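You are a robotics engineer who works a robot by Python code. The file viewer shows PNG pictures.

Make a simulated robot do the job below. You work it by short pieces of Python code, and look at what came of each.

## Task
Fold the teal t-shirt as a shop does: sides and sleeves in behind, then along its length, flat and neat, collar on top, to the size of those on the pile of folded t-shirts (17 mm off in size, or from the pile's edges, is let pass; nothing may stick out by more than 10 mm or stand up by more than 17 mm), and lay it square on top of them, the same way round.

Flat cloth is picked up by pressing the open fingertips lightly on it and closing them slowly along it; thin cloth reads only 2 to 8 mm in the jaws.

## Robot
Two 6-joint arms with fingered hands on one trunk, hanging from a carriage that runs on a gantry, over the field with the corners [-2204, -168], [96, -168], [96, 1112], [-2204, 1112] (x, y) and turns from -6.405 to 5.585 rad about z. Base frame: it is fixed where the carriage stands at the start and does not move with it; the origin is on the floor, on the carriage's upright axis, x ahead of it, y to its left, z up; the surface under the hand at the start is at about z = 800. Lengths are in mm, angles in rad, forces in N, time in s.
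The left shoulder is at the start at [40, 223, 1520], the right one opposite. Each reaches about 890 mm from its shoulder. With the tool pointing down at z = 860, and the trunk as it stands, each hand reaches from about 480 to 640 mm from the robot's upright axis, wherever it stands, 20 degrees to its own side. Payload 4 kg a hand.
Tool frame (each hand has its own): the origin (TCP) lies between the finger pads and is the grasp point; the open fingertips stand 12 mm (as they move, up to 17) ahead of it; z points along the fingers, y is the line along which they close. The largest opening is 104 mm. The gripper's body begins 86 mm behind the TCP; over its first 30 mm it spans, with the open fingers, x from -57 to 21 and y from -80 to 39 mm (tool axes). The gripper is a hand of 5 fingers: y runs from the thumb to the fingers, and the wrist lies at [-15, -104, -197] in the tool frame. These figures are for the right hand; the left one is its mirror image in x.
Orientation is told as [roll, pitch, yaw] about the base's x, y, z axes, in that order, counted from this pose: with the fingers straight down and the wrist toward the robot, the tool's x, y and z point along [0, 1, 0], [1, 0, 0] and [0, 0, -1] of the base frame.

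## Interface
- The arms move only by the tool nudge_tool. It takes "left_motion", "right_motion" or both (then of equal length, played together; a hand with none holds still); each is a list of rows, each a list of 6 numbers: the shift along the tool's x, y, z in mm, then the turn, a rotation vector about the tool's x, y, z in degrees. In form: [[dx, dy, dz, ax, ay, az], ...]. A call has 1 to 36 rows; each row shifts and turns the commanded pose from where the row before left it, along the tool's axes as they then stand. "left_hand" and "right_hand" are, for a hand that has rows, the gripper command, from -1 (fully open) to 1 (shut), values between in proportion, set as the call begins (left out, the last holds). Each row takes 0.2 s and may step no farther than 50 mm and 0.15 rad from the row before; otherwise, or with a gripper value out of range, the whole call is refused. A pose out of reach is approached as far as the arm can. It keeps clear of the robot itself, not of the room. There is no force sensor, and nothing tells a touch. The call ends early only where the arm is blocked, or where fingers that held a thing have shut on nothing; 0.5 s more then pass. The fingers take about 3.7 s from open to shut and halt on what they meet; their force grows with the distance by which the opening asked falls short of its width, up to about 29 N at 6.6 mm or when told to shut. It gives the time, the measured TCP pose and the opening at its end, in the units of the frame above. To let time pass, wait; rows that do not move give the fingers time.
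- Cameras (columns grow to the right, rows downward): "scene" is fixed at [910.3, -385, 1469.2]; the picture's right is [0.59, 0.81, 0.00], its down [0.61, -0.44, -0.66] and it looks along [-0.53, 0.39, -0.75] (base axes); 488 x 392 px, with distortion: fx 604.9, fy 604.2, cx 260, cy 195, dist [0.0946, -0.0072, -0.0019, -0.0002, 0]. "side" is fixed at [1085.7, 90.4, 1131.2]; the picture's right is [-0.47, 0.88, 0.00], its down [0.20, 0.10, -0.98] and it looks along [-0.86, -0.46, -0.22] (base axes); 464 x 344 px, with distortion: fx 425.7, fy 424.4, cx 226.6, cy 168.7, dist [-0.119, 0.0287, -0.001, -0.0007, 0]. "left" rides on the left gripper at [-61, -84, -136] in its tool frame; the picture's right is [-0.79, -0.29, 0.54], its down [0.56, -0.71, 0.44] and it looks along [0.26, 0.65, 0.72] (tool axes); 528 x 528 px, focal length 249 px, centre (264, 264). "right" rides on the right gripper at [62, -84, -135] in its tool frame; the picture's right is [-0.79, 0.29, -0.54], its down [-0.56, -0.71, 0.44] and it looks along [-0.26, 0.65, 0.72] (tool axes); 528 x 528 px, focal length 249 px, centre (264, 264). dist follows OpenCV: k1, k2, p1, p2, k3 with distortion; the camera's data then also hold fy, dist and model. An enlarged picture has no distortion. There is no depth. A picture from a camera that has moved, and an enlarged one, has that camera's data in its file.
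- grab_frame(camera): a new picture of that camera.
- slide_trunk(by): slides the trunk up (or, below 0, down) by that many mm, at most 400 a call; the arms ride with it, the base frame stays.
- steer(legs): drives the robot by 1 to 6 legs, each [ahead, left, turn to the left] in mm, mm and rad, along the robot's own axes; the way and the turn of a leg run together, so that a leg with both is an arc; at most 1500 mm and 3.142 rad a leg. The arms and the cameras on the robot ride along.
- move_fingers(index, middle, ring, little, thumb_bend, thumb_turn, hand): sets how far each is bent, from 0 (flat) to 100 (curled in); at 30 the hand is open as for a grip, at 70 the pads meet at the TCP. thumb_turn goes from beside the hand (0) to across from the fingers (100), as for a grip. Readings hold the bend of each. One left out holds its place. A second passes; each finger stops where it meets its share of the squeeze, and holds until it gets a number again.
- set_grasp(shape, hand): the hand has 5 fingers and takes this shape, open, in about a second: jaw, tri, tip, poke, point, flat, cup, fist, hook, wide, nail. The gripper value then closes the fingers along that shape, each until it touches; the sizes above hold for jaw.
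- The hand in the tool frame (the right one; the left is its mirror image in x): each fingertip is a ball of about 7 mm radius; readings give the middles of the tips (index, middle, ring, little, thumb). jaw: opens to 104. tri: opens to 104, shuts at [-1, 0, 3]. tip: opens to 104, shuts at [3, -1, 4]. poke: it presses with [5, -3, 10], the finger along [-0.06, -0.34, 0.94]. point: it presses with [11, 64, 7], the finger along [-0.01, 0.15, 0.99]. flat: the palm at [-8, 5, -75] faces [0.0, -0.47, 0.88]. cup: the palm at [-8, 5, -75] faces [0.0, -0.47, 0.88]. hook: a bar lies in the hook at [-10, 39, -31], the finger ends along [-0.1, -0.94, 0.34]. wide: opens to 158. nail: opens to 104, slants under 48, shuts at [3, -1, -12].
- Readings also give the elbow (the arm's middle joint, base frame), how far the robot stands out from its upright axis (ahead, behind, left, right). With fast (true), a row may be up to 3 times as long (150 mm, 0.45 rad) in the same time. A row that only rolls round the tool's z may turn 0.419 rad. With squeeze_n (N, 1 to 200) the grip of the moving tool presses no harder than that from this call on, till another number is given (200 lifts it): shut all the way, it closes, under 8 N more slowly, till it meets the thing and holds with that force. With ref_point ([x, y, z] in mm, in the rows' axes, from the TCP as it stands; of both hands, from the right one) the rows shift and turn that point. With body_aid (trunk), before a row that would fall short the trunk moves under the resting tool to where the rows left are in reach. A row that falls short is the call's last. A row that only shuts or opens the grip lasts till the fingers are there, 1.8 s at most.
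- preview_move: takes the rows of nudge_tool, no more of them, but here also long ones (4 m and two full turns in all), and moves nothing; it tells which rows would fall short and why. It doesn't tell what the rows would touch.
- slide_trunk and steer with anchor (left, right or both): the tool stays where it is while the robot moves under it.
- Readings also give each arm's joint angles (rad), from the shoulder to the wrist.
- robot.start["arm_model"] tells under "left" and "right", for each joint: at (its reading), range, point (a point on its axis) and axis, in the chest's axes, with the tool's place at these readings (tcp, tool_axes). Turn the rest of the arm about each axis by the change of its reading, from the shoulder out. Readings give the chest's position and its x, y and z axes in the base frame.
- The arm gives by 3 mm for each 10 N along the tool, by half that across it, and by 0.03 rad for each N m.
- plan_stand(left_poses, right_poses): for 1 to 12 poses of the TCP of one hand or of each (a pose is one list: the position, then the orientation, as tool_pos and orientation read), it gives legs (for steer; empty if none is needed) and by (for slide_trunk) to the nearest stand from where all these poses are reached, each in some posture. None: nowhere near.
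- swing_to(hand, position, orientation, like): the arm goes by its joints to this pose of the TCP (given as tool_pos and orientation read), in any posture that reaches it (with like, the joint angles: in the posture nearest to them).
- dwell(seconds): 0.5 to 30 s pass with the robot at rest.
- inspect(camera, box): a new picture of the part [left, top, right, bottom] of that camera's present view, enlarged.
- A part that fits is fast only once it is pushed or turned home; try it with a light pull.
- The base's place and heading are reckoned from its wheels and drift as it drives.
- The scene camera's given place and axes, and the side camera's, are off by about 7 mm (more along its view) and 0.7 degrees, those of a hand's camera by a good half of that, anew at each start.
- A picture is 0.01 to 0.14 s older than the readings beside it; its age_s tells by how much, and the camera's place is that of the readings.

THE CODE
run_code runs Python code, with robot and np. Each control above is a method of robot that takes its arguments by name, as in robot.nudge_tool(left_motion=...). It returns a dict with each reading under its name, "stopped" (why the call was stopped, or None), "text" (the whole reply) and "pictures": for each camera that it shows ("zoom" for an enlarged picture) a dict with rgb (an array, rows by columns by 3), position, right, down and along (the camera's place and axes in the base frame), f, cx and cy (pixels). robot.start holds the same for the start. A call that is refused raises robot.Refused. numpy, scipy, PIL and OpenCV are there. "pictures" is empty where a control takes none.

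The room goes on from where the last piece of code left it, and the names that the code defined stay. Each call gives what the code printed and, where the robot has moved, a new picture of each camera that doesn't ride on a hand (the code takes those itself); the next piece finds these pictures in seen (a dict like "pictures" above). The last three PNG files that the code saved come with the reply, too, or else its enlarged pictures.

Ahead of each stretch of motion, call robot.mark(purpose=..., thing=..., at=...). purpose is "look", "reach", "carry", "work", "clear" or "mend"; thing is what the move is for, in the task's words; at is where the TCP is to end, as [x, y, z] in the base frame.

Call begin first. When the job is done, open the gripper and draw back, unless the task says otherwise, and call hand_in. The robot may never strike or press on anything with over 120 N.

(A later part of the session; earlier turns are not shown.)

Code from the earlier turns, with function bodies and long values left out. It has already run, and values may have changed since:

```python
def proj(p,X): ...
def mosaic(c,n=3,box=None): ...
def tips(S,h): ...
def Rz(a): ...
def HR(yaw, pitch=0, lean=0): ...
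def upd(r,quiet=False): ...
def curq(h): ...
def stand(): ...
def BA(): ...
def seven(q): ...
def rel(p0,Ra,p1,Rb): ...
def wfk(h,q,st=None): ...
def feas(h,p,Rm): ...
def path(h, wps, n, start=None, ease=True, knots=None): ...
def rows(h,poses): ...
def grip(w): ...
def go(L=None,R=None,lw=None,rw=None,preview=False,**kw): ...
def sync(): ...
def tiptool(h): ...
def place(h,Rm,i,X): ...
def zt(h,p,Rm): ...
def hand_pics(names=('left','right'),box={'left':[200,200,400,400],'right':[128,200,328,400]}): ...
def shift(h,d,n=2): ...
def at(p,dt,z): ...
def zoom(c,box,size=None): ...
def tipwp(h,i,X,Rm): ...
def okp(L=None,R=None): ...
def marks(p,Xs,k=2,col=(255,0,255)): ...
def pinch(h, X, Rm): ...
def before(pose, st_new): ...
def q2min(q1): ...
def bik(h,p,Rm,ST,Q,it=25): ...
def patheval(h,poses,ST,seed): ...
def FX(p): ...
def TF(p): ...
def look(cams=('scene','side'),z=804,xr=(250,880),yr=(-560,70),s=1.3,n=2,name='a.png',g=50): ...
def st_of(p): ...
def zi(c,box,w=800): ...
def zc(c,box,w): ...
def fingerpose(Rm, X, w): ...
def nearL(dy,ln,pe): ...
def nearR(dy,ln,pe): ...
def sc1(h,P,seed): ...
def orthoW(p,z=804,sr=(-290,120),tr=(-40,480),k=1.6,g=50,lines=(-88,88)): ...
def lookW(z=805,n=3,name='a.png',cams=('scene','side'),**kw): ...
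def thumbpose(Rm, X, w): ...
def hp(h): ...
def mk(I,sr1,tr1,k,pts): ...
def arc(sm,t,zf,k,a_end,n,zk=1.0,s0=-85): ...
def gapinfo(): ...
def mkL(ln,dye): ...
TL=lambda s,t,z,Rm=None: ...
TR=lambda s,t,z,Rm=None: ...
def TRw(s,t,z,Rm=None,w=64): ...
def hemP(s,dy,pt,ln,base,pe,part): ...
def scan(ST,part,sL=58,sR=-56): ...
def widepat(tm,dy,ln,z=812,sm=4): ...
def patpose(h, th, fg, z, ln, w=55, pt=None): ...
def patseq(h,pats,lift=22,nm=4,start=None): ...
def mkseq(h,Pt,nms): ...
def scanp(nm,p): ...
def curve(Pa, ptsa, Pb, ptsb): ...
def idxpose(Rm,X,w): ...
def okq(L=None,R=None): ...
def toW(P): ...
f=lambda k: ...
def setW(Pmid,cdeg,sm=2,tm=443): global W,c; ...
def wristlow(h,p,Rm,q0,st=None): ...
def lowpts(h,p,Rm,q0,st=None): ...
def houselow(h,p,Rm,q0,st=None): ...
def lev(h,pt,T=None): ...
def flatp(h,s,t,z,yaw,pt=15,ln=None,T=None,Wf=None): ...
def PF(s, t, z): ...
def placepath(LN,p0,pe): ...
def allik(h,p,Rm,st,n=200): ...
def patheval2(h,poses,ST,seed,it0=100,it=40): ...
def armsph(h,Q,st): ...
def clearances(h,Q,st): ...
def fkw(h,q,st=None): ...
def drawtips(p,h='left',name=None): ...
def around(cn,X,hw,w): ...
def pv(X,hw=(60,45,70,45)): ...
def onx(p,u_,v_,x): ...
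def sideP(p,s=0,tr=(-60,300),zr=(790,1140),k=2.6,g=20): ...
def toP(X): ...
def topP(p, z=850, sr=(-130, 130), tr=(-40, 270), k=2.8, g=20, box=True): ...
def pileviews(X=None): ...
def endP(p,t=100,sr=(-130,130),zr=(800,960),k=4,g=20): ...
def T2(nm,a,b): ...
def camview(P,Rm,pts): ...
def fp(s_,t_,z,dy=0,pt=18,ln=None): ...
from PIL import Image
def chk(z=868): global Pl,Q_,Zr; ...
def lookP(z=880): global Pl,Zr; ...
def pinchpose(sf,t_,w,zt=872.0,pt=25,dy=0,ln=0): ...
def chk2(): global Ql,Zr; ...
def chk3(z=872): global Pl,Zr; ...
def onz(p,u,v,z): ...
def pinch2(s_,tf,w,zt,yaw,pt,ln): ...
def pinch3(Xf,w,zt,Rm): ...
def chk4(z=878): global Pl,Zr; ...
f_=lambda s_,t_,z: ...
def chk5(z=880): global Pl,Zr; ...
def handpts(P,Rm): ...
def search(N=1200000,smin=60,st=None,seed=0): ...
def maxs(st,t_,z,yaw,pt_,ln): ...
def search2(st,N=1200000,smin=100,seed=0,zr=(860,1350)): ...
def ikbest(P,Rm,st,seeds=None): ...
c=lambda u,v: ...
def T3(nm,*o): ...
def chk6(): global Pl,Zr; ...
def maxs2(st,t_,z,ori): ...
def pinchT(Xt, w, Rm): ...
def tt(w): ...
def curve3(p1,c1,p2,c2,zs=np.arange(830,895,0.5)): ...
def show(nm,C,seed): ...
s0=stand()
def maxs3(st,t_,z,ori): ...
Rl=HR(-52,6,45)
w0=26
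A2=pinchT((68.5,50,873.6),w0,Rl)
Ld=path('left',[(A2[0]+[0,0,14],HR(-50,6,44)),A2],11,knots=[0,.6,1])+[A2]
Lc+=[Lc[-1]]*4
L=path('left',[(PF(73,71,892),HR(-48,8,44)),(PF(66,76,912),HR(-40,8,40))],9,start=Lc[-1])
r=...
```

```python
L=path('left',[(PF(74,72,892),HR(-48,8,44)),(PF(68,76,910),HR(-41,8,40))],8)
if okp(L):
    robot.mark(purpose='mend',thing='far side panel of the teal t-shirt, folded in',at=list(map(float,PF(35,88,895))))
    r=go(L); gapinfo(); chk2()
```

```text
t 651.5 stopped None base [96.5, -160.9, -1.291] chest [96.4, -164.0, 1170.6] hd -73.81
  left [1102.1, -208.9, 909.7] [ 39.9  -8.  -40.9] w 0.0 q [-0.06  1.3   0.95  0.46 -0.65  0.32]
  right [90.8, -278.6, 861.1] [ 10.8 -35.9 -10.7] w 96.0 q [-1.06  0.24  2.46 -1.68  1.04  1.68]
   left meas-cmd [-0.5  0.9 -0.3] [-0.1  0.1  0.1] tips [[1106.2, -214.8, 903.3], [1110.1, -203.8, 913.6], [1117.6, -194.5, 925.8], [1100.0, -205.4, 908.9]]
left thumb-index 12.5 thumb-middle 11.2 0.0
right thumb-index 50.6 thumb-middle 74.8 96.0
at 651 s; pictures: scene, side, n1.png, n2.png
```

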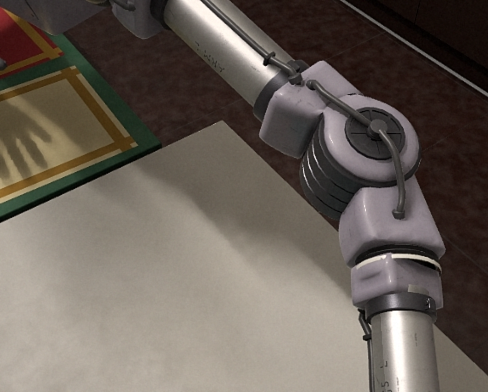

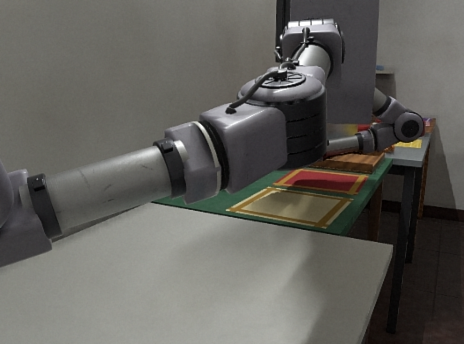

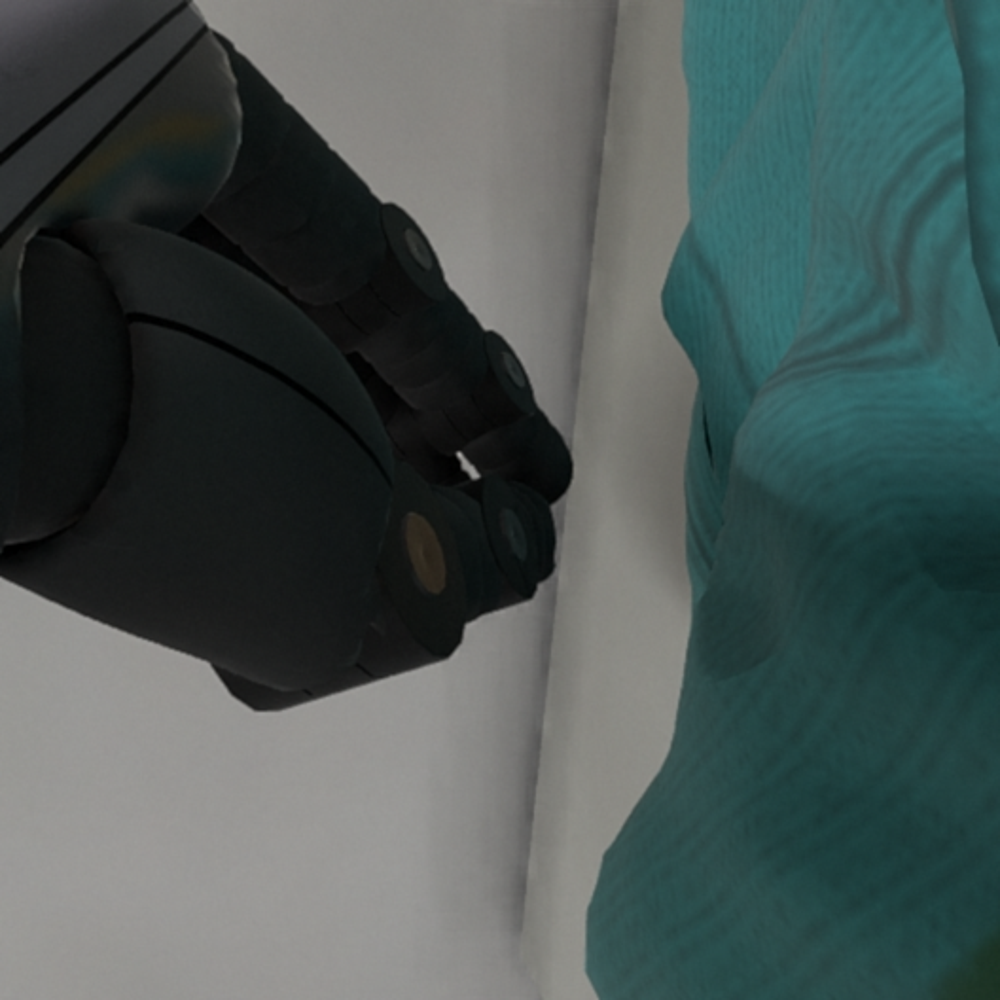

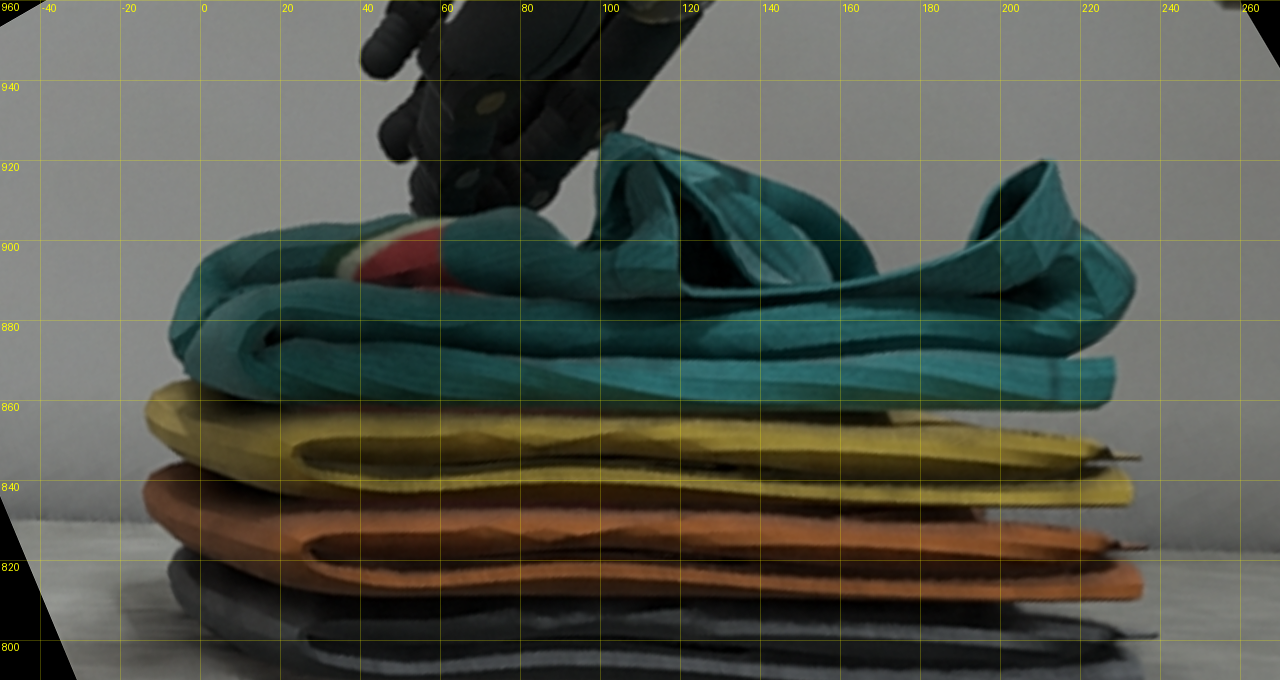

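```python
s0=stand(); q0=curq('left')
Zg=around('left',PF(75,95,872),70,1300); topP(Zg,z=874,sr=(20,120),tr=(20,170),k=8,g=10).save('n1.png')
for ori in ((15,16,-10),(10,16,-8),(20,16,-12),(10,14,-10),(5,14,-8),(15,18,-10),(25,16,-15),(15,13,-15),(5,16,0)):
    Rm=HR(*ori); A=pinchT((65,91,873),20,Rm); B=pinchT((66,91,873),0,Rm)
    out=[]
    for cz in (1170,):
        st=s0.copy(); st[3]=cz
        r_=bik('left',*A,[st]*2,np.array([[0.6,1.1,0.5,0.3,-0.7,0.9],[0.3,1.2,0.7,0.4,-0.7,1.0]]),80); rb=bik('left',*B,[st]*2,r_['q'].copy(),60)
        out.append((r_['err'][0].round(1),r_['q'][0].round(2).tolist(),round(float(r_['sv'][0])),rb['q'][0].round(2).tolist(),round(float(rb['sv'][0]))))
    print(ori,toP(A[0]).round(0),toP(A[0]+tt(20)@Rm.T)[:3].round(1).tolist(),out)
```

```text
(15, 16, -10) [ 82.  89. 881.] [[99.2, 96.2, 882.7], [99.6, 79.0, 880.5], [97.9, 61.0, 881.4]] [(np.float64(0.0), [0.55, 1.08, 0.5, 0.23, -0.7, 1.02], 17, [0.37, 1.12, 0.65, 0.3, -0.75, 1.13], 25)]
(10, 16, -8) [ 82.  91. 881.] [[98.7, 99.1, 882.5], [100.4, 82.0, 880.9], [100.1, 63.9, 882.4]] [(np.float64(0.0), [0.57, 1.09, 0.49, 0.29, -0.67, 0.88], 16, [0.36, 1.13, 0.66, 0.36, -0.72, 1.02], 24)]
(20, 16, -12) [ 81.  88. 881.] [[99.5, 93.2, 882.9], [98.5, 76.1, 880.2], [95.5, 58.2, 880.5]] [(np.float64(0.0), [0.55, 1.08, 0.51, 0.17, -0.72, 1.14], 19, [0.39, 1.1, 0.65, 0.23, -0.78, 1.24], 26)]
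(10, 14, -10) [ 82.  91. 880.] [[99.0, 99.1, 881.5], [100.7, 82.1, 879.3], [100.7, 64.0, 880.2]] [(np.float64(0.1), [0.67, 1.09, 0.41, 0.34, -0.65, 0.77], 9, [0.4, 1.14, 0.63, 0.44, -0.71, 0.95], 21)]
(5, 14, -8) [ 82.  92. 880.] [[98.2, 102.1, 881.3], [101.3, 85.1, 879.7], [102.7, 67.1, 881.2]] [(np.float64(0.2), [0.82, 1.08, 0.28, 0.36, -0.59, 0.55], 0, [0.42, 1.14, 0.61, 0.5, -0.69, 0.81], 19)]
(15, 18, -10) [ 81.  89. 882.] [[98.9, 96.2, 883.9], [99.3, 79.0, 881.8], [97.6, 61.0, 882.6]] [(np.float64(0.0), [0.45, 1.1, 0.58, 0.22, -0.69, 1.11], 23, [0.3, 1.13, 0.7, 0.27, -0.74, 1.22], 28)]
(25, 16, -15) [ 81.  86. 881.] [[99.4, 90.2, 883.3], [97.2, 73.4, 879.7], [92.9, 55.8, 879.0]] [(np.float64(0.0), [0.5, 1.08, 0.54, 0.14, -0.75, 1.29], 21, [0.37, 1.1, 0.66, 0.19, -0.8, 1.37], 27)]
(15, 13, -15) [ 82.  89. 880.] [[99.5, 96.1, 881.5], [100.1, 79.2, 877.8], [98.9, 61.1, 877.2]] [(np.float64(0.0), [0.54, 1.11, 0.49, 0.4, -0.67, 0.95], 14, [0.33, 1.16, 0.67, 0.47, -0.71, 1.1], 22)]
(5, 16, 0) [ 82.  93. 881.] [[98.1, 102.0, 881.6], [100.6, 84.9, 882.3], [101.3, 67.2, 886.2]] [(np.float64(0.9), [0.87, 1.04, 0.23, 0.06, -0.6, 0.68], 0, [1.79, 1.16, 0.03, -0.52, -0.48, 0.43], 4)]
at 651 s; pictures: n1.png
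```

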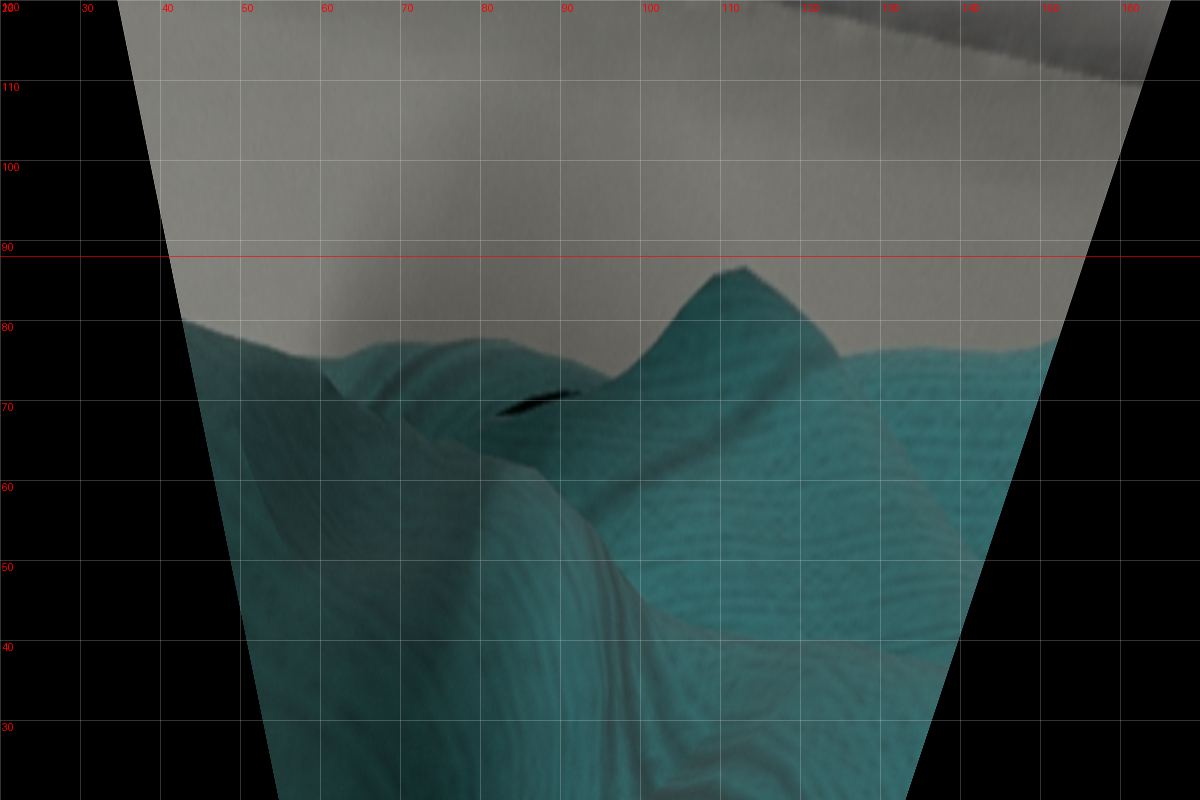

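```python
SD=np.array([[0.6,1.1,0.5,0.3,-0.7,0.9],[0.3,1.2,0.7,0.4,-0.7,1.3],[0.0,1.2,0.8,0.4,-0.7,1.8]])
for yw in (15,25,35,45):
    for pt,ln in ((12,-16),(9,-20),(7,-24),(8,-30),(10,-35)):
        Rm=HR(yw,pt,ln); A=pinchT((62,86,873),18,Rm); B=pinchT((64,85,873),0,Rm)
        r_=bik('left',*A,[s0]*3,SD.copy(),80); rb=bik('left',*B,[s0]*3,r_['q'].copy(),60); i=0
        print((yw,pt,ln),toP(A[0]+tt(18)@Rm.T)[:3].round(0).tolist(),r_['err'][i].round(1),r_['q'][i].round(2).tolist(),round(float(r_['sv'][i])),'|',rb['q'][i].round(2).tolist(),round(float(rb['sv'][i])))
```

```text
(15, 12, -16) [[95.0, 91.0, 881.0], [95.0, 74.0, 877.0], [94.0, 56.0, 876.0]] 0.1 [0.38, 1.16, 0.61, 0.51, -0.69, 1.02] 19 | [0.22, 1.19, 0.72, 0.56, -0.7, 1.15] 22
(15, 9, -20) [[95.0, 91.0, 879.0], [96.0, 75.0, 874.0], [95.0, 57.0, 872.0]] 0.1 [0.44, 1.17, 0.55, 0.64, -0.67, 0.91] 14 | [0.23, 1.21, 0.69, 0.71, -0.67, 1.07] 19
(15, 7, -24) [[95.0, 91.0, 879.0], [96.0, 75.0, 872.0], [95.0, 57.0, 869.0]] 0.2 [0.47, 1.18, 0.51, 0.77, -0.64, 0.83] 10 | [0.21, 1.23, 0.68, 0.84, -0.63, 1.03] 17
(15, 8, -30) [[95.0, 91.0, 880.0], [96.0, 76.0, 872.0], [95.0, 58.0, 867.0]] 0.0 [0.17, 1.24, 0.65, 0.97, -0.51, 0.99] 15 | [-0.04, 1.29, 0.76, 0.99, -0.46, 1.18] 17
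(15, 10, -35) [[95.0, 91.0, 882.0], [96.0, 76.0, 872.0], [96.0, 59.0, 866.0]] 0.1 [-0.05, 1.28, 0.72, 1.05, -0.35, 1.15] 15 | [-0.22, 1.32, 0.8, 0.98, -0.29, 1.38] 15
(25, 12, -16) [[95.0, 85.0, 881.0], [93.0, 69.0, 877.0], [88.0, 51.0, 876.0]] 0.0 [0.48, 1.1, 0.56, 0.27, -0.78, 1.23] 20 | [0.36, 1.13, 0.67, 0.32, -0.82, 1.31] 24
(25, 9, -20) [[95.0, 85.0, 879.0], [93.0, 69.0, 874.0], [89.0, 52.0, 872.0]] 0.1 [0.44, 1.13, 0.58, 0.42, -0.76, 1.21] 18 | [0.29, 1.17, 0.69, 0.47, -0.78, 1.32] 22
(25, 7, -24) [[95.0, 85.0, 879.0], [93.0, 69.0, 872.0], [89.0, 52.0, 869.0]] 0.0 [0.35, 1.17, 0.62, 0.55, -0.72, 1.24] 18 | [0.2, 1.2, 0.73, 0.6, -0.73, 1.36] 22
(25, 8, -30) [[95.0, 85.0, 880.0], [93.0, 70.0, 872.0], [90.0, 53.0, 867.0]] 0.0 [0.05, 1.24, 0.76, 0.66, -0.58, 1.49] 21 | [-0.09, 1.28, 0.83, 0.67, -0.56, 1.62] 21
(25, 10, -35) [[95.0, 85.0, 882.0], [94.0, 70.0, 872.0], [91.0, 54.0, 866.0]] 0.1 [-0.17, 1.27, 0.81, 0.6, -0.42, 1.78] 20 | [-0.29, 1.31, 0.86, 0.56, -0.4, 1.93] 19
(35, 12, -16) [[94.0, 80.0, 881.0], [89.0, 64.0, 877.0], [82.0, 47.0, 876.0]] 0.1 [0.71, 1.03, 0.38, -0.01, -0.83, 1.36] 12 | [0.58, 1.05, 0.51, 0.06, -0.89, 1.41] 20
(35, 9, -20) [[95.0, 79.0, 879.0], [90.0, 64.0, 874.0], [83.0, 47.0, 872.0]] 0.1 [0.57, 1.08, 0.5, 0.18, -0.84, 1.39] 17 | [0.46, 1.09, 0.6, 0.23, -0.89, 1.45] 22
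(35, 7, -24) [[95.0, 79.0, 879.0], [90.0, 64.0, 872.0], [83.0, 48.0, 869.0]] 0.0 [0.42, 1.12, 0.6, 0.33, -0.82, 1.46] 21 | [0.32, 1.14, 0.69, 0.37, -0.85, 1.53] 24
(35, 8, -30) [[95.0, 79.0, 880.0], [90.0, 65.0, 872.0], [84.0, 49.0, 867.0]] 0.0 [0.11, 1.2, 0.77, 0.44, -0.73, 1.72] 26 | [0.03, 1.22, 0.83, 0.45, -0.74, 1.79] 26
(35, 10, -35) [[94.0, 79.0, 882.0], [91.0, 65.0, 872.0], [85.0, 49.0, 866.0]] 0.0 [-0.11, 1.24, 0.85, 0.4, -0.61, 2.0] 26 | [-0.18, 1.26, 0.9, 0.39, -0.62, 2.07] 25
(45, 12, -16) [[93.0, 74.0, 881.0], [85.0, 59.0, 877.0], [75.0, 44.0, 876.0]] 22.1 [0.8, 0.98, 0.33, -0.16, -0.92, 1.5] 11 | [0.88, 0.97, 0.22, -0.25, -0.88, 1.54] 5
(45, 9, -20) [[93.0, 74.0, 879.0], [85.0, 59.0, 874.0], [76.0, 44.0, 872.0]] 1.0 [0.91, 1.0, 0.17, -0.2, -0.8, 1.53] 0 | [0.76, 1.01, 0.35, -0.08, -0.9, 1.55] 11
(45, 7, -24) [[93.0, 74.0, 879.0], [86.0, 60.0, 872.0], [76.0, 45.0, 869.0]] 0.0 [0.61, 1.06, 0.48, 0.09, -0.9, 1.59] 17 | [0.53, 1.06, 0.56, 0.13, -0.94, 1.63] 21
(45, 8, -30) [[93.0, 74.0, 880.0], [86.0, 60.0, 872.0], [77.0, 45.0, 867.0]] 0.0 [0.27, 1.13, 0.72, 0.24, -0.88, 1.83] 28 | [0.23, 1.13, 0.76, 0.25, -0.9, 1.86] 30
(45, 10, -35) [[92.0, 74.0, 882.0], [86.0, 60.0, 872.0], [78.0, 46.0, 866.0]] 0.0 [0.06, 1.17, 0.82, 0.24, -0.81, 2.06] 32 | [0.03, 1.17, 0.86, 0.24, -0.83, 2.09] 32
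at 651 s; pictures: none, as the robot has not moved
```

```python
W1=(PF(72,92,945),HR(-12,14,14))
La=path('left',[(PF(70,80,928),HR(-32,10,32)),W1],9)
R0_=HR(32,4,-27); w0=22
A=pinchT((68,95,886),w0,R0_); A2=pinchT((68,95,874),w0,R0_)
Lb=path('left',[(PF(80,90,925),HR(18,9,-14)),A],14,start=W1)
Lc=[pinchT(X,w,HR(32,p,l)) for X,w,p,l in (((68,95,874),17,6,-26),((68.3,95,874),11.5,8.5,-24),((69,94.7,874),6,11,-22),((70,94.3,874.3),1,13,-20))]
for P_,w in ((A2,w0),(Lc[0],17),(Lc[1],11.5),(Lc[2],6),(Lc[3],1)): print(toP(P_[0]+tt(w)@P_[1].T)[[0,1,3]].round(1).tolist())
e=patheval2('left',La+Lb+[A2]+Lc,[s0],curq('left')); print(e['score'],e['sv'],e['dq']); print(e['Q'][::3,0].round(2)); qe=e['Q'][-1,0]
print(toP(handpts(*A2)[-3:]).round(0).tolist())
STs=[]
for cz in (1170,1200,1230): st=s0.copy(); st[3]=cz; STs.append(st)
for o1,o2,o3 in (((30,14,-18),(22,15,-10),(12,16,-5)),((28,14,-12),(18,15,2),(10,15,12)),((32,14,-18),(30,15,-14),(28,16,-10)),((25,14,-8),(10,14,12),(0,14,25))):
    C=[Lc[-1]]+path('left',[(PF(70,90,900),HR(*o1)),(PF(52,93,917),HR(*o2)),(PF(28,103,903),HR(*o3))],14,start=Lc[-1])
    e2=patheval2('left',C,STs,qe); print(o3,e2['score'].round(2),e2['sv'].round(0),e2['Q'][-1,0].round(2))
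```

```text
[[105.1, 88.7, 878.6], [100.8, 73.5, 871.3], [68.0, 95.0, 874.0]]
[[100.2, 90.2, 879.1], [96.1, 75.1, 872.3], [68.0, 95.0, 874.0]]
[[95.1, 92.0, 879.4], [91.2, 76.8, 873.2], [68.3, 95.0, 874.0]]
[[90.5, 93.4, 879.2], [86.7, 78.2, 873.7], [69.0, 94.7, 874.0]]
[[86.7, 94.5, 878.8], [83.0, 79.3, 874.0], [70.0, 94.3, 874.3]]
[-1.] [0.] [0.176]
[[-0.    1.28  0.93  0.46 -0.68  0.29]
 [ 0.23  1.24  0.86  0.46 -0.8   0.27]
 [ 0.44  1.19  0.76  0.39 -0.87  0.37]
 [ 0.57  1.16  0.68  0.34 -0.89  0.46]
 [ 0.65  1.15  0.59  0.33 -0.88  0.62]
 [ 0.75  1.13  0.47  0.32 -0.85  0.81]
 [ 0.74  1.12  0.43  0.34 -0.8   1.01]
 [ 0.72  1.11  0.38  0.35 -0.74  1.16]
 [ 0.61  1.09  0.43  0.32 -0.72  1.28]
 [ 0.51  1.07  0.55  0.13 -0.8   1.43]]
[[-6.0, 112.0, 1021.0], [-58.0, 29.0, 1039.0], [22.0, 49.0, 969.0]]
(12, 16, -5) [ 0.56  0.33 -1.  ] [17. 10.  1.] [-0.12  1.33  1.09  0.48 -0.93  1.45]
(10, 15, 12) [ 0.74  0.33 -1.  ] [22. 10.  0.] [ 0.53  1.03  0.76 -0.01 -1.14  0.93]
(28, 16, -10) [ 0.74  0.33 -1.  ] [22. 10.  0.] [ 0.21  1.15  0.98  0.21 -1.14  1.51]
(0, 14, 25) [ 0.6   0.22 -1.  ] [18.  7.  0.] [ 0.62  0.97  0.67 -0.16 -1.11  0.71]
at 651 s; pictures: none, as the robot has not moved
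```

```python
def trial(yw,p0,l0,w0,X0=(65,91)):
    R0_=HR(yw,p0,l0)
    A=pinchT((*X0,886),w0,R0_); A2=pinchT((*X0,873.8),w0,R0_)
    Lb=path('left',[(PF(76,88,925),HR(14,10,-16)),A],14,start=W1)
    Lc=[pinchT((X0[0]+ds,X0[1]-0.2*ds,z),w,HR(yw,p,l)) for ds,z,w,p,l in ((0,873.8,w0-4.5,p0+3.5,l0+2),(0.3,873.8,w0-10,p0+7,l0+5),(1,874,w0-15.5,12,-23),(2,874.3,0,14,-21))]
    e=patheval2('left',La+Lb+[A2]+Lc,[s0],curq('left'))
    print((yw,p0,l0,w0),e['score'].round(2),e['sv'].round(0),e['Q'][-5,0].round(2),[toP(P_[0]+tt(w)[1]@P_[1].T).round(1).tolist() for P_,w in ((A2,w0),(Lc[0],w0-4.5),(Lc[1],w0-10),(Lc[2],w0-15.5),(Lc[3],0))])
    return Lb,A2,Lc
for a in ((25,6,-30,19),(25,4,-32,19),(28,3,-34,20),(28,5,-32,20),(30,2,-35,20)): trial(*a)
```

```text
(25, 6, -30, 19) [0.56] [17.] [ 0.28  1.19  0.63  0.67 -0.62  1.27] [[97.4, 74.6, 871.6], [93.0, 75.4, 873.4], [87.9, 76.3, 874.5], [83.3, 77.1, 873.4], [80.9, 77.6, 873.9]]
(25, 4, -32, 19) [0.52] [16.] [ 0.31  1.19  0.6   0.74 -0.61  1.21] [[97.4, 74.8, 870.1], [93.1, 75.6, 872.0], [88.0, 76.4, 873.3], [83.3, 77.1, 873.4], [80.9, 77.6, 873.9]]
(28, 3, -34, 20) [0.56] [17.] [ 0.24  1.2   0.64  0.73 -0.61  1.35] [[97.5, 73.1, 869.3], [93.3, 74.0, 871.3], [88.3, 75.2, 872.7], [83.5, 76.0, 873.6], [80.2, 76.8, 873.9]]
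(28, 5, -32, 20) [0.56] [17.] [ 0.23  1.19  0.66  0.65 -0.62  1.39] [[97.5, 72.9, 870.8], [93.2, 73.8, 872.7], [88.2, 75.0, 873.9], [83.5, 76.0, 873.6], [80.2, 76.8, 873.9]]
(30, 2, -35, 20) [0.56] [17.] [ 0.22  1.2   0.65  0.72 -0.61  1.43] [[96.8, 72.1, 868.5], [92.7, 73.2, 870.6], [87.7, 74.5, 872.1], [83.0, 75.4, 873.6], [79.7, 76.4, 873.9]]
at 651 s; pictures: none, as the robot has not moved
```

```python
Lb,A2,Lc=trial(28,3,-34,20)
Lb=path('left',[(PF(76,88,925),HR(14,10,-16)),(A2[0]+[0,0,14],A2[1])],17,start=W1)
if okp(La+Lb):
    robot.mark(purpose='mend',thing='far side seam of the teal t-shirt, pinched across',at=list(map(float,Lc[-1][0])))
    r=go(La,lw=50)
    r=upd(robot.set_grasp(shape='tri',hand='left')); print(tiptool('left').round(1).tolist(),r['left_bend'])
    r=go(Lb,lw=20); print(toP(tips(r,'left')).round(1).tolist(),tiptool('left').round(1).tolist())
    chk2()
```

```text
(28, 3, -34, 20) [0.56] [17.] [ 0.24  1.2   0.64  0.73 -0.61  1.35] [[97.5, 73.1, 869.3], [93.3, 74.0, 871.3], [88.3, 75.2, 872.7], [83.5, 76.0, 873.6], [80.2, 76.8, 873.9]]
t 653.8 stopped None base [96.5, -160.9, -1.291] chest [96.4, -163.9, 1170.6] hd -73.81
  left [1109.6, -223.5, 944.6] [ 13.7 -14.1 -11.8] w 50.2 q [ 0.52  1.17  0.72  0.36 -0.89  0.44]
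  right [90.8, -278.5, 861.1] [ 10.8 -35.9 -10.7] w 96.0 q [-1.06  0.24  2.46 -1.68  1.04  1.68]
   left meas-cmd [-0.3  1.1 -0.4] [-0.3 -0.   0.1] tips [[1139.7, -236.8, 947.1], [1141.9, -219.5, 950.9], [1143.8, -202.8, 959.2], [1079.2, -215.7, 933.6]]
t 654.7 stopped None base [96.5, -160.9, -1.291] chest [96.4, -164.0, 1170.6] hd -73.81
  left [1109.7, -223.7, 944.8] [ 13.8 -14.1 -11.9] w 96.3 q [ 0.52  1.17  0.72  0.36 -0.89  0.44]
  right [90.7, -278.6, 861.1] [ 10.8 -35.9 -10.7] w 96.0 q [-1.06  0.24  2.46 -1.68  1.04  1.68]
[[-11.0, 57.3, 3.5], [10.1, 58.5, 4.0], [24.9, -7.7, -51.4], [42.2, -9.6, -56.5], [-0.4, -59.4, 2.3]] [32.0, 30.0, 92.0, 93.0, 34.0, 98.0]
t 658.6 stopped None base [96.5, -160.9, -1.291] chest [96.3, -163.9, 1170.6] hd -73.81
  left [1117.7, -213.6, 890.6] [-34.   -2.9  27.9] w 21.8 q [ 0.15  1.25  0.7   0.78 -0.62  1.41]
  right [90.6, -278.4, 861.1] [ 10.8 -35.9 -10.7] w 96.0 q [-1.06  0.24  2.46 -1.68  1.04  1.68]
   left meas-cmd [-0.3  1.2 -0.6] [-0.   0.1 -0.1] tips [[1135.9, -213.1, 892.2], [1131.1, -199.0, 883.1], [1085.7, -171.9, 920.9], [1102.5, -223.5, 887.3]]
[[99.8, 86.3, 892.2], [98.1, 71.6, 883.1], [59.5, 35.4, 920.9], [52.2, 19.6, 917.5], [65.0, 89.4, 887.3]] [[-7.1, 16.4, 3.9], [10.2, 18.3, 3.3], [25.8, -7.2, -54.4], [41.9, -10.2, -61.4], [0.0, -18.2, 2.9]]
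at 659 s; pictures: scene, side, n1.png, n2.png
```

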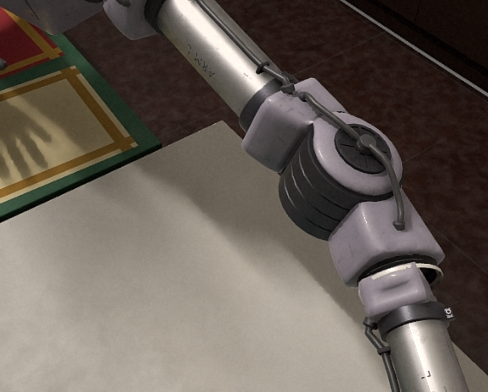

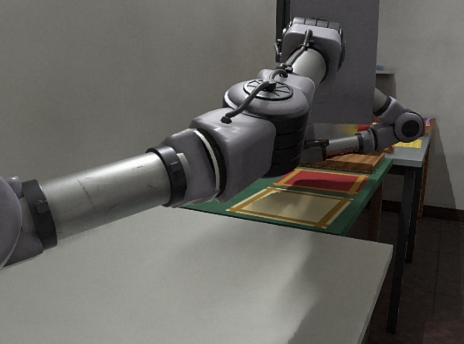

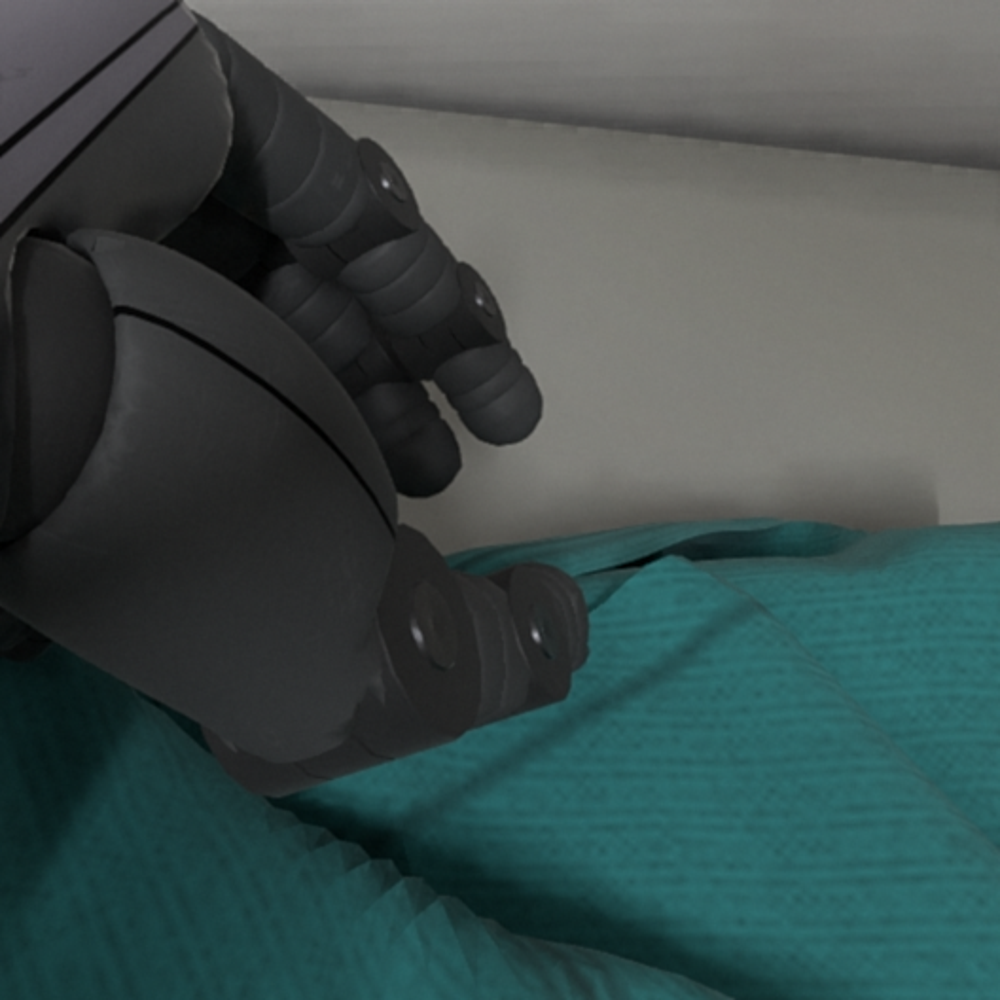

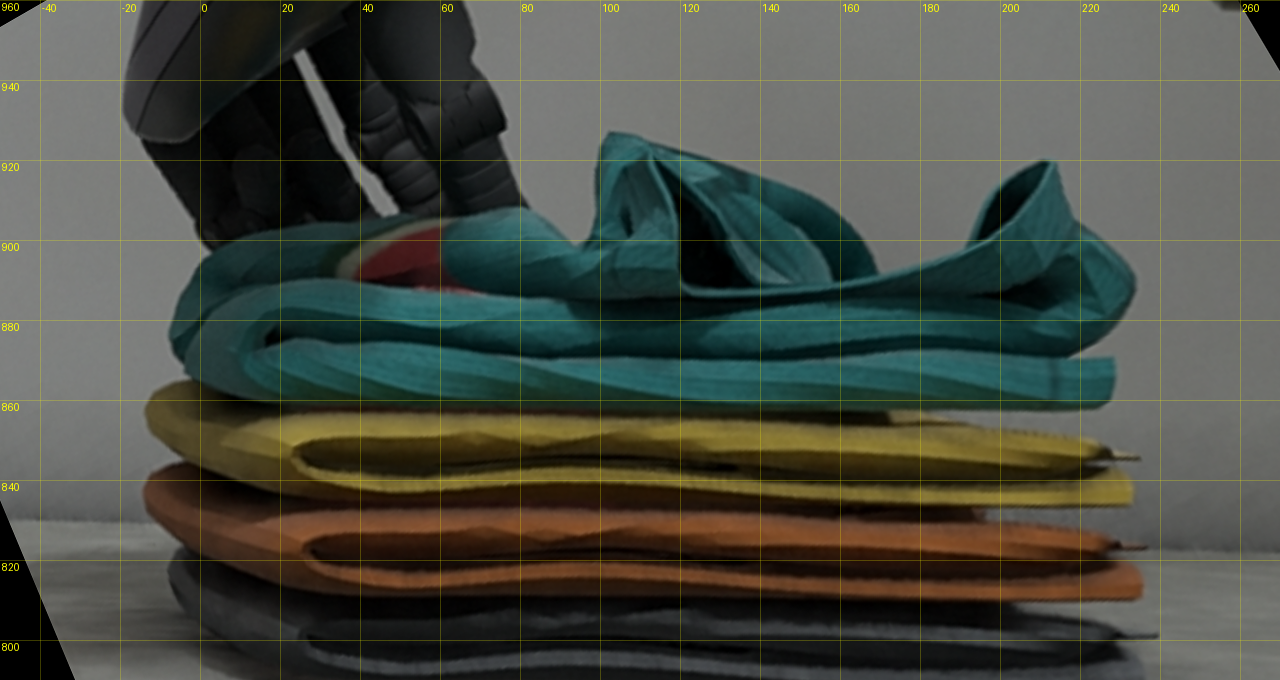

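```python
Zh=around('left',PF(80,100,872),95,1400); print(toP(Zh['position']).round(0))
topP(Zh,z=872,sr=(20,130),tr=(20,200),k=7.5,g=10).save('n1.png')
Pm=TF(mosaic('left',2)); topP(Pm,z=872,sr=(-60,140),tr=(-40,240),k=4.5).save('n2.png')
T3('cuff corner',(Ql,672,556),(Zg,)+tuple(proj(Zg,PF(86.5,112,874))))
```

```text
[ -15.   79. 1036.]
cuff corner [ 80.4 111.1 877.1] [0.1 0.1]
at 659 s; pictures: n1.png, n2.png
```

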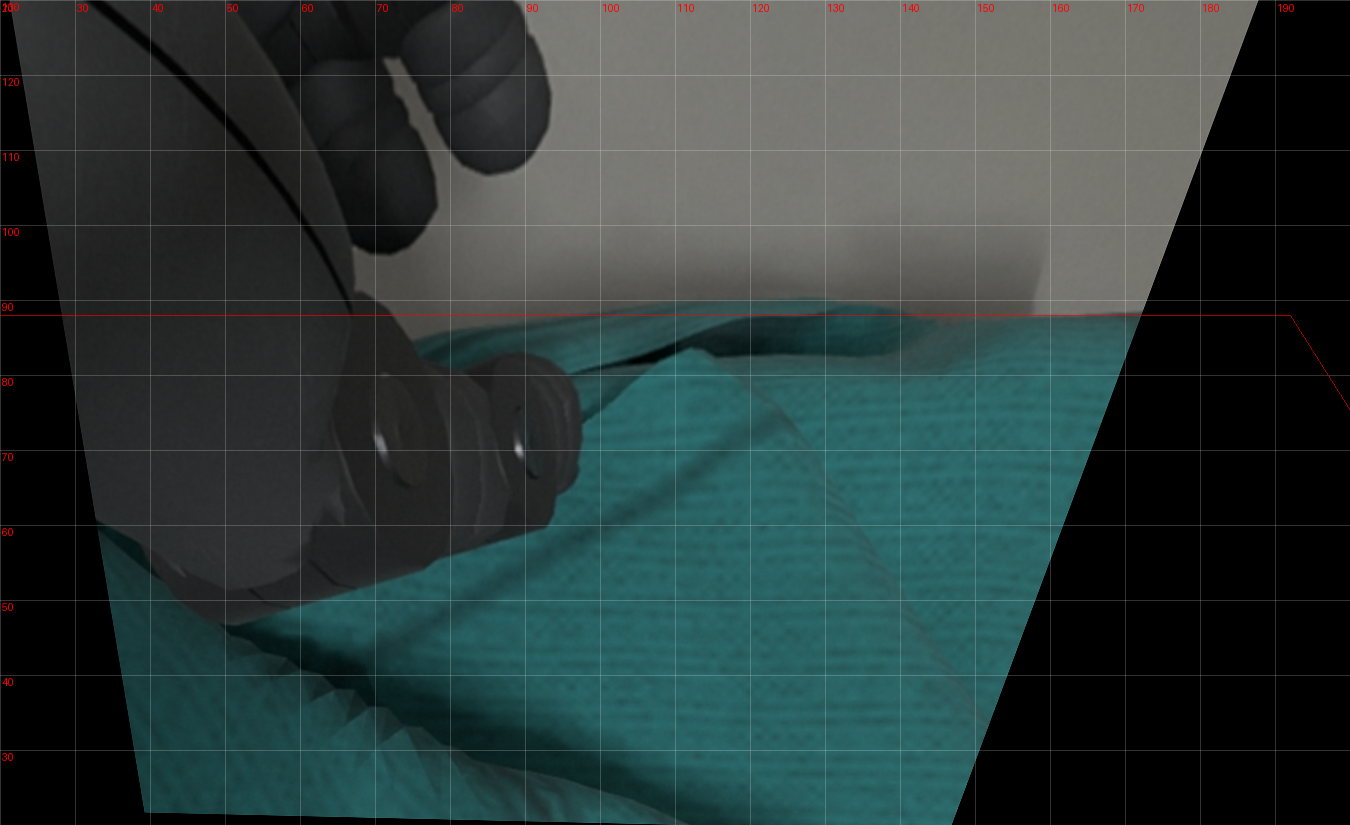

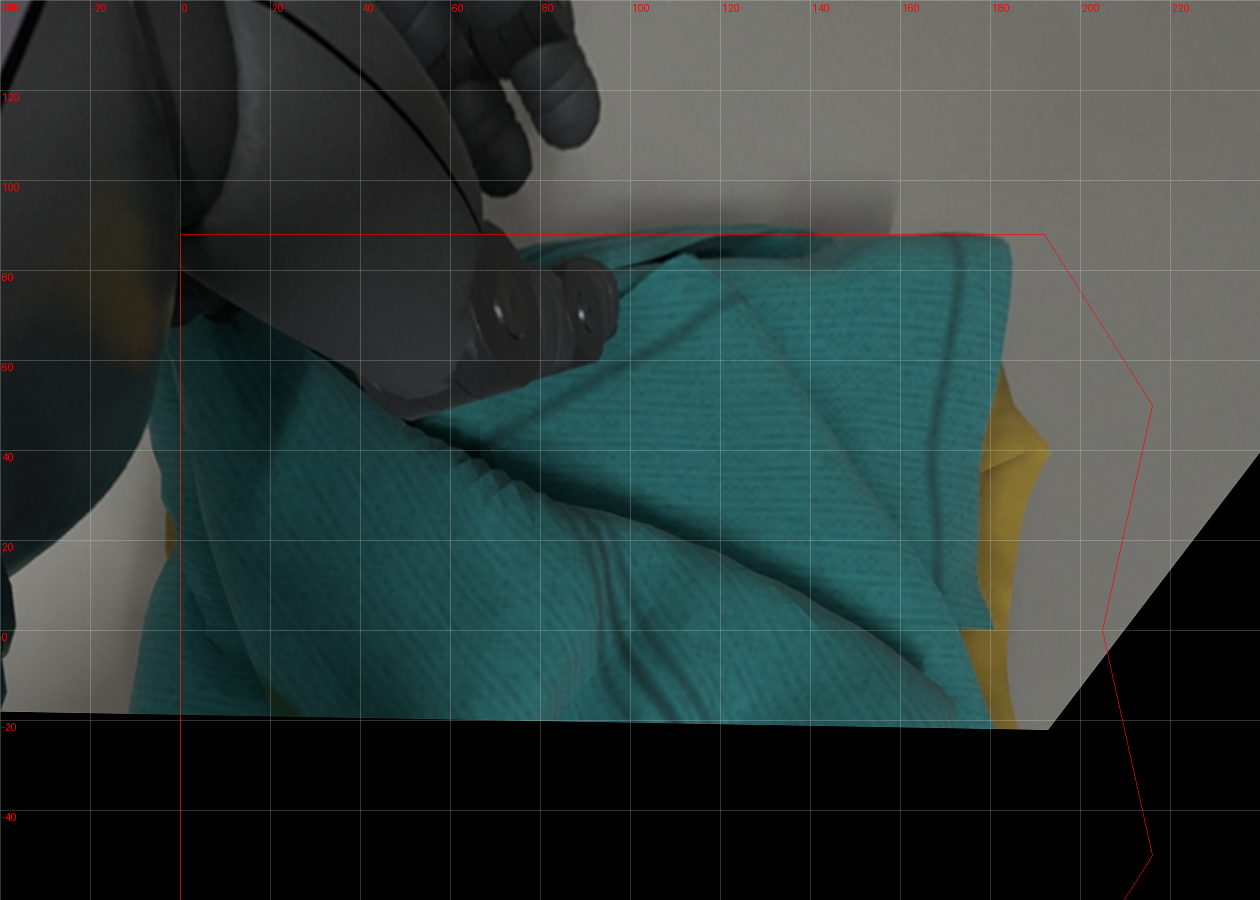

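```python
yw=28
A2=pinchT((68,90,872.8),21,HR(yw,2,-34))
Ld=path('left',[A2],5)+[A2]
Lc=[pinchT(X,w,HR(yw,p,l)) for X,w,p,l in (((68,90,872.8),16.5,4.5,-33),((68.2,90,872.8),11,8,-30),((68.8,89.8,872.9),6,12,-25),((69.6,89.5,873.2),1,14.5,-22))]; Lc+=[Lc[-1]]*4
print([toP(P_[0]+tt(w)[1]@P_[1].T).round(1).tolist() for P_,w in ((A2,21),(Lc[0],16.5),(Lc[1],11),(Lc[2],6),(Lc[3],1))])
e=patheval2('left',Ld+Lc,[s0],curq('left')); print(e['score'],e['sv'],e['Q'][5,0].round(2))
if okp(Ld+Lc):
    r=go(Ld); print(toP(tips(r,'left')).round(1).tolist())
    Q1=around('left',PF(80,85,873),55,900)
    Image.fromarray(Q1['rgb']).save('n1.png')
```

```text
[[101.3, 71.9, 867.7], [97.2, 72.9, 869.1], [92.1, 74.1, 870.8], [87.8, 74.7, 872.5], [83.8, 75.5, 873.0]]
[0.385] [11.565] [ 0.42  1.17  0.51  0.72 -0.62  1.2 ]
t 660.2 stopped None base [96.5, -160.9, -1.291] chest [96.7, -164.1, 1170.6] hd -73.80
  left [1122.3, -211.6, 877.7] [-34.1  -1.9  28.1] w 19.5 q [ 0.43  1.17  0.5   0.72 -0.62  1.18]
  right [91.2, -278.8, 861.0] [ 10.8 -36.  -10.7] w 96.0 q [-1.06  0.24  2.46 -1.68  1.04  1.68]
   left meas-cmd [1.1 1.3 1.8] [-0.1  0.1  0.1] tips [[1140.5, -211.0, 879.0], [1135.6, -197.0, 869.9], [1090.6, -169.7, 908.0], [1107.2, -222.8, 874.7]]
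[[104.8, 85.3, 879.0], [102.9, 70.6, 869.9], [64.8, 34.3, 908.0], [57.3, 18.5, 904.7], [69.7, 89.7, 874.7]]
at 660 s; pictures: scene, side, n1.png
```

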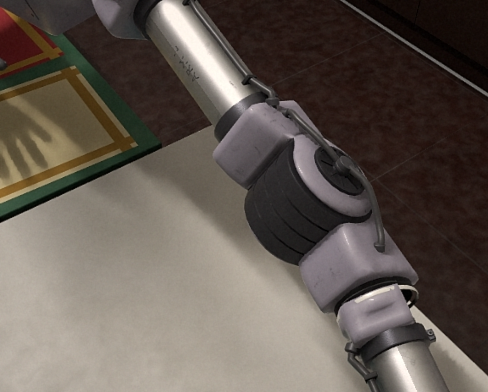

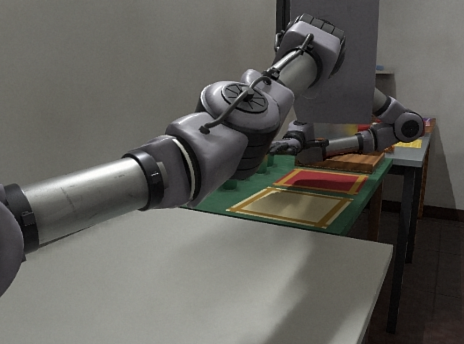

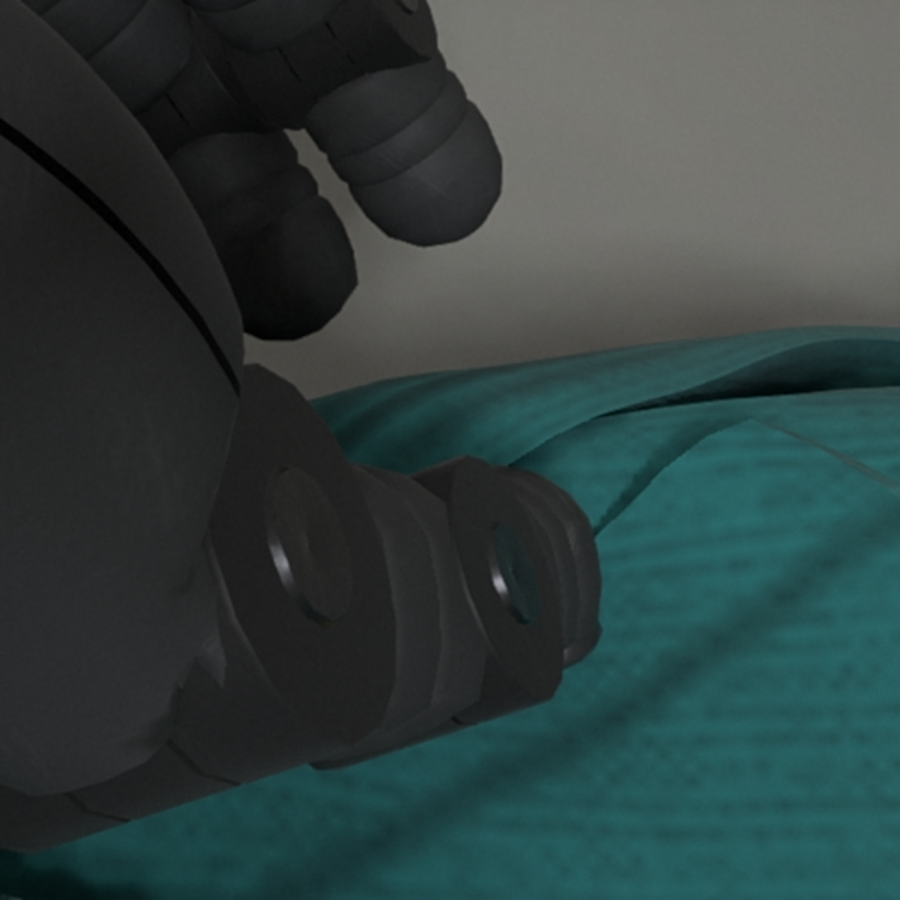

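```python
Lc=[pinchT(X,w,HR(yw,p,l)) for X,w,p,l in (((68,90,873.6),16.5,2.5,-34),((68.2,90,873.7),11,5.5,-31),((68.6,89.8,873.8),6,9,-27),((69.2,89.5,873.9),1,11.5,-24))]; Lc+=[Lc[-1]]*4
print([toP(P_[0]+tt(w)[1]@P_[1].T).round(1).tolist() for P_,w in ((Lc[0],16.5),(Lc[1],11),(Lc[2],6),(Lc[3],1))])
e=patheval2('left',Lc,[s0],curq('left')); print(e['score'],e['sv'])
if okp(Lc):
    r=go(Lc,lw=0); gapinfo(); print(toP(tips(r,'left')).round(1).tolist())
    Q2=around('left',PF(80,85,873),55,900)
    Image.fromarray(Q2['rgb']).save('n1.png')
```

```text
[[97.0, 73.1, 868.6], [92.1, 74.2, 870.3], [87.7, 74.9, 871.9], [83.4, 75.7, 872.5]]
[0.523] [15.681]
t 662.3 stopped None base [96.5, -160.9, -1.291] chest [96.9, -163.9, 1170.6] hd -73.81
  left [1113.7, -216.2, 879.1] [-24.1 -11.6  28. ] w 0.0 q [ 0.22  1.16  0.72  0.39 -0.72  1.49]
  right [91.4, -278.5, 861.1] [ 10.8 -36.  -10.7] w 96.0 q [-1.06  0.24  2.46 -1.68  1.04  1.68]
   left meas-cmd [0.6 1.4 0.8] [-0.1 -0.1 -0. ] tips [[1121.5, -220.2, 878.3], [1109.2, -210.2, 872.2], [1077.9, -180.6, 920.0], [1113.6, -216.8, 875.5]]
left thumb-index 9.0 thumb-middle 8.5 0.0
right thumb-index 50.6 thumb-middle 74.8 96.0
[[84.2, 90.2, 878.3], [74.4, 77.9, 872.2], [50.0, 42.3, 920.0], [43.2, 26.9, 919.0], [77.2, 85.2, 875.5]]
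at 663 s; pictures: scene, side, n1.png
```

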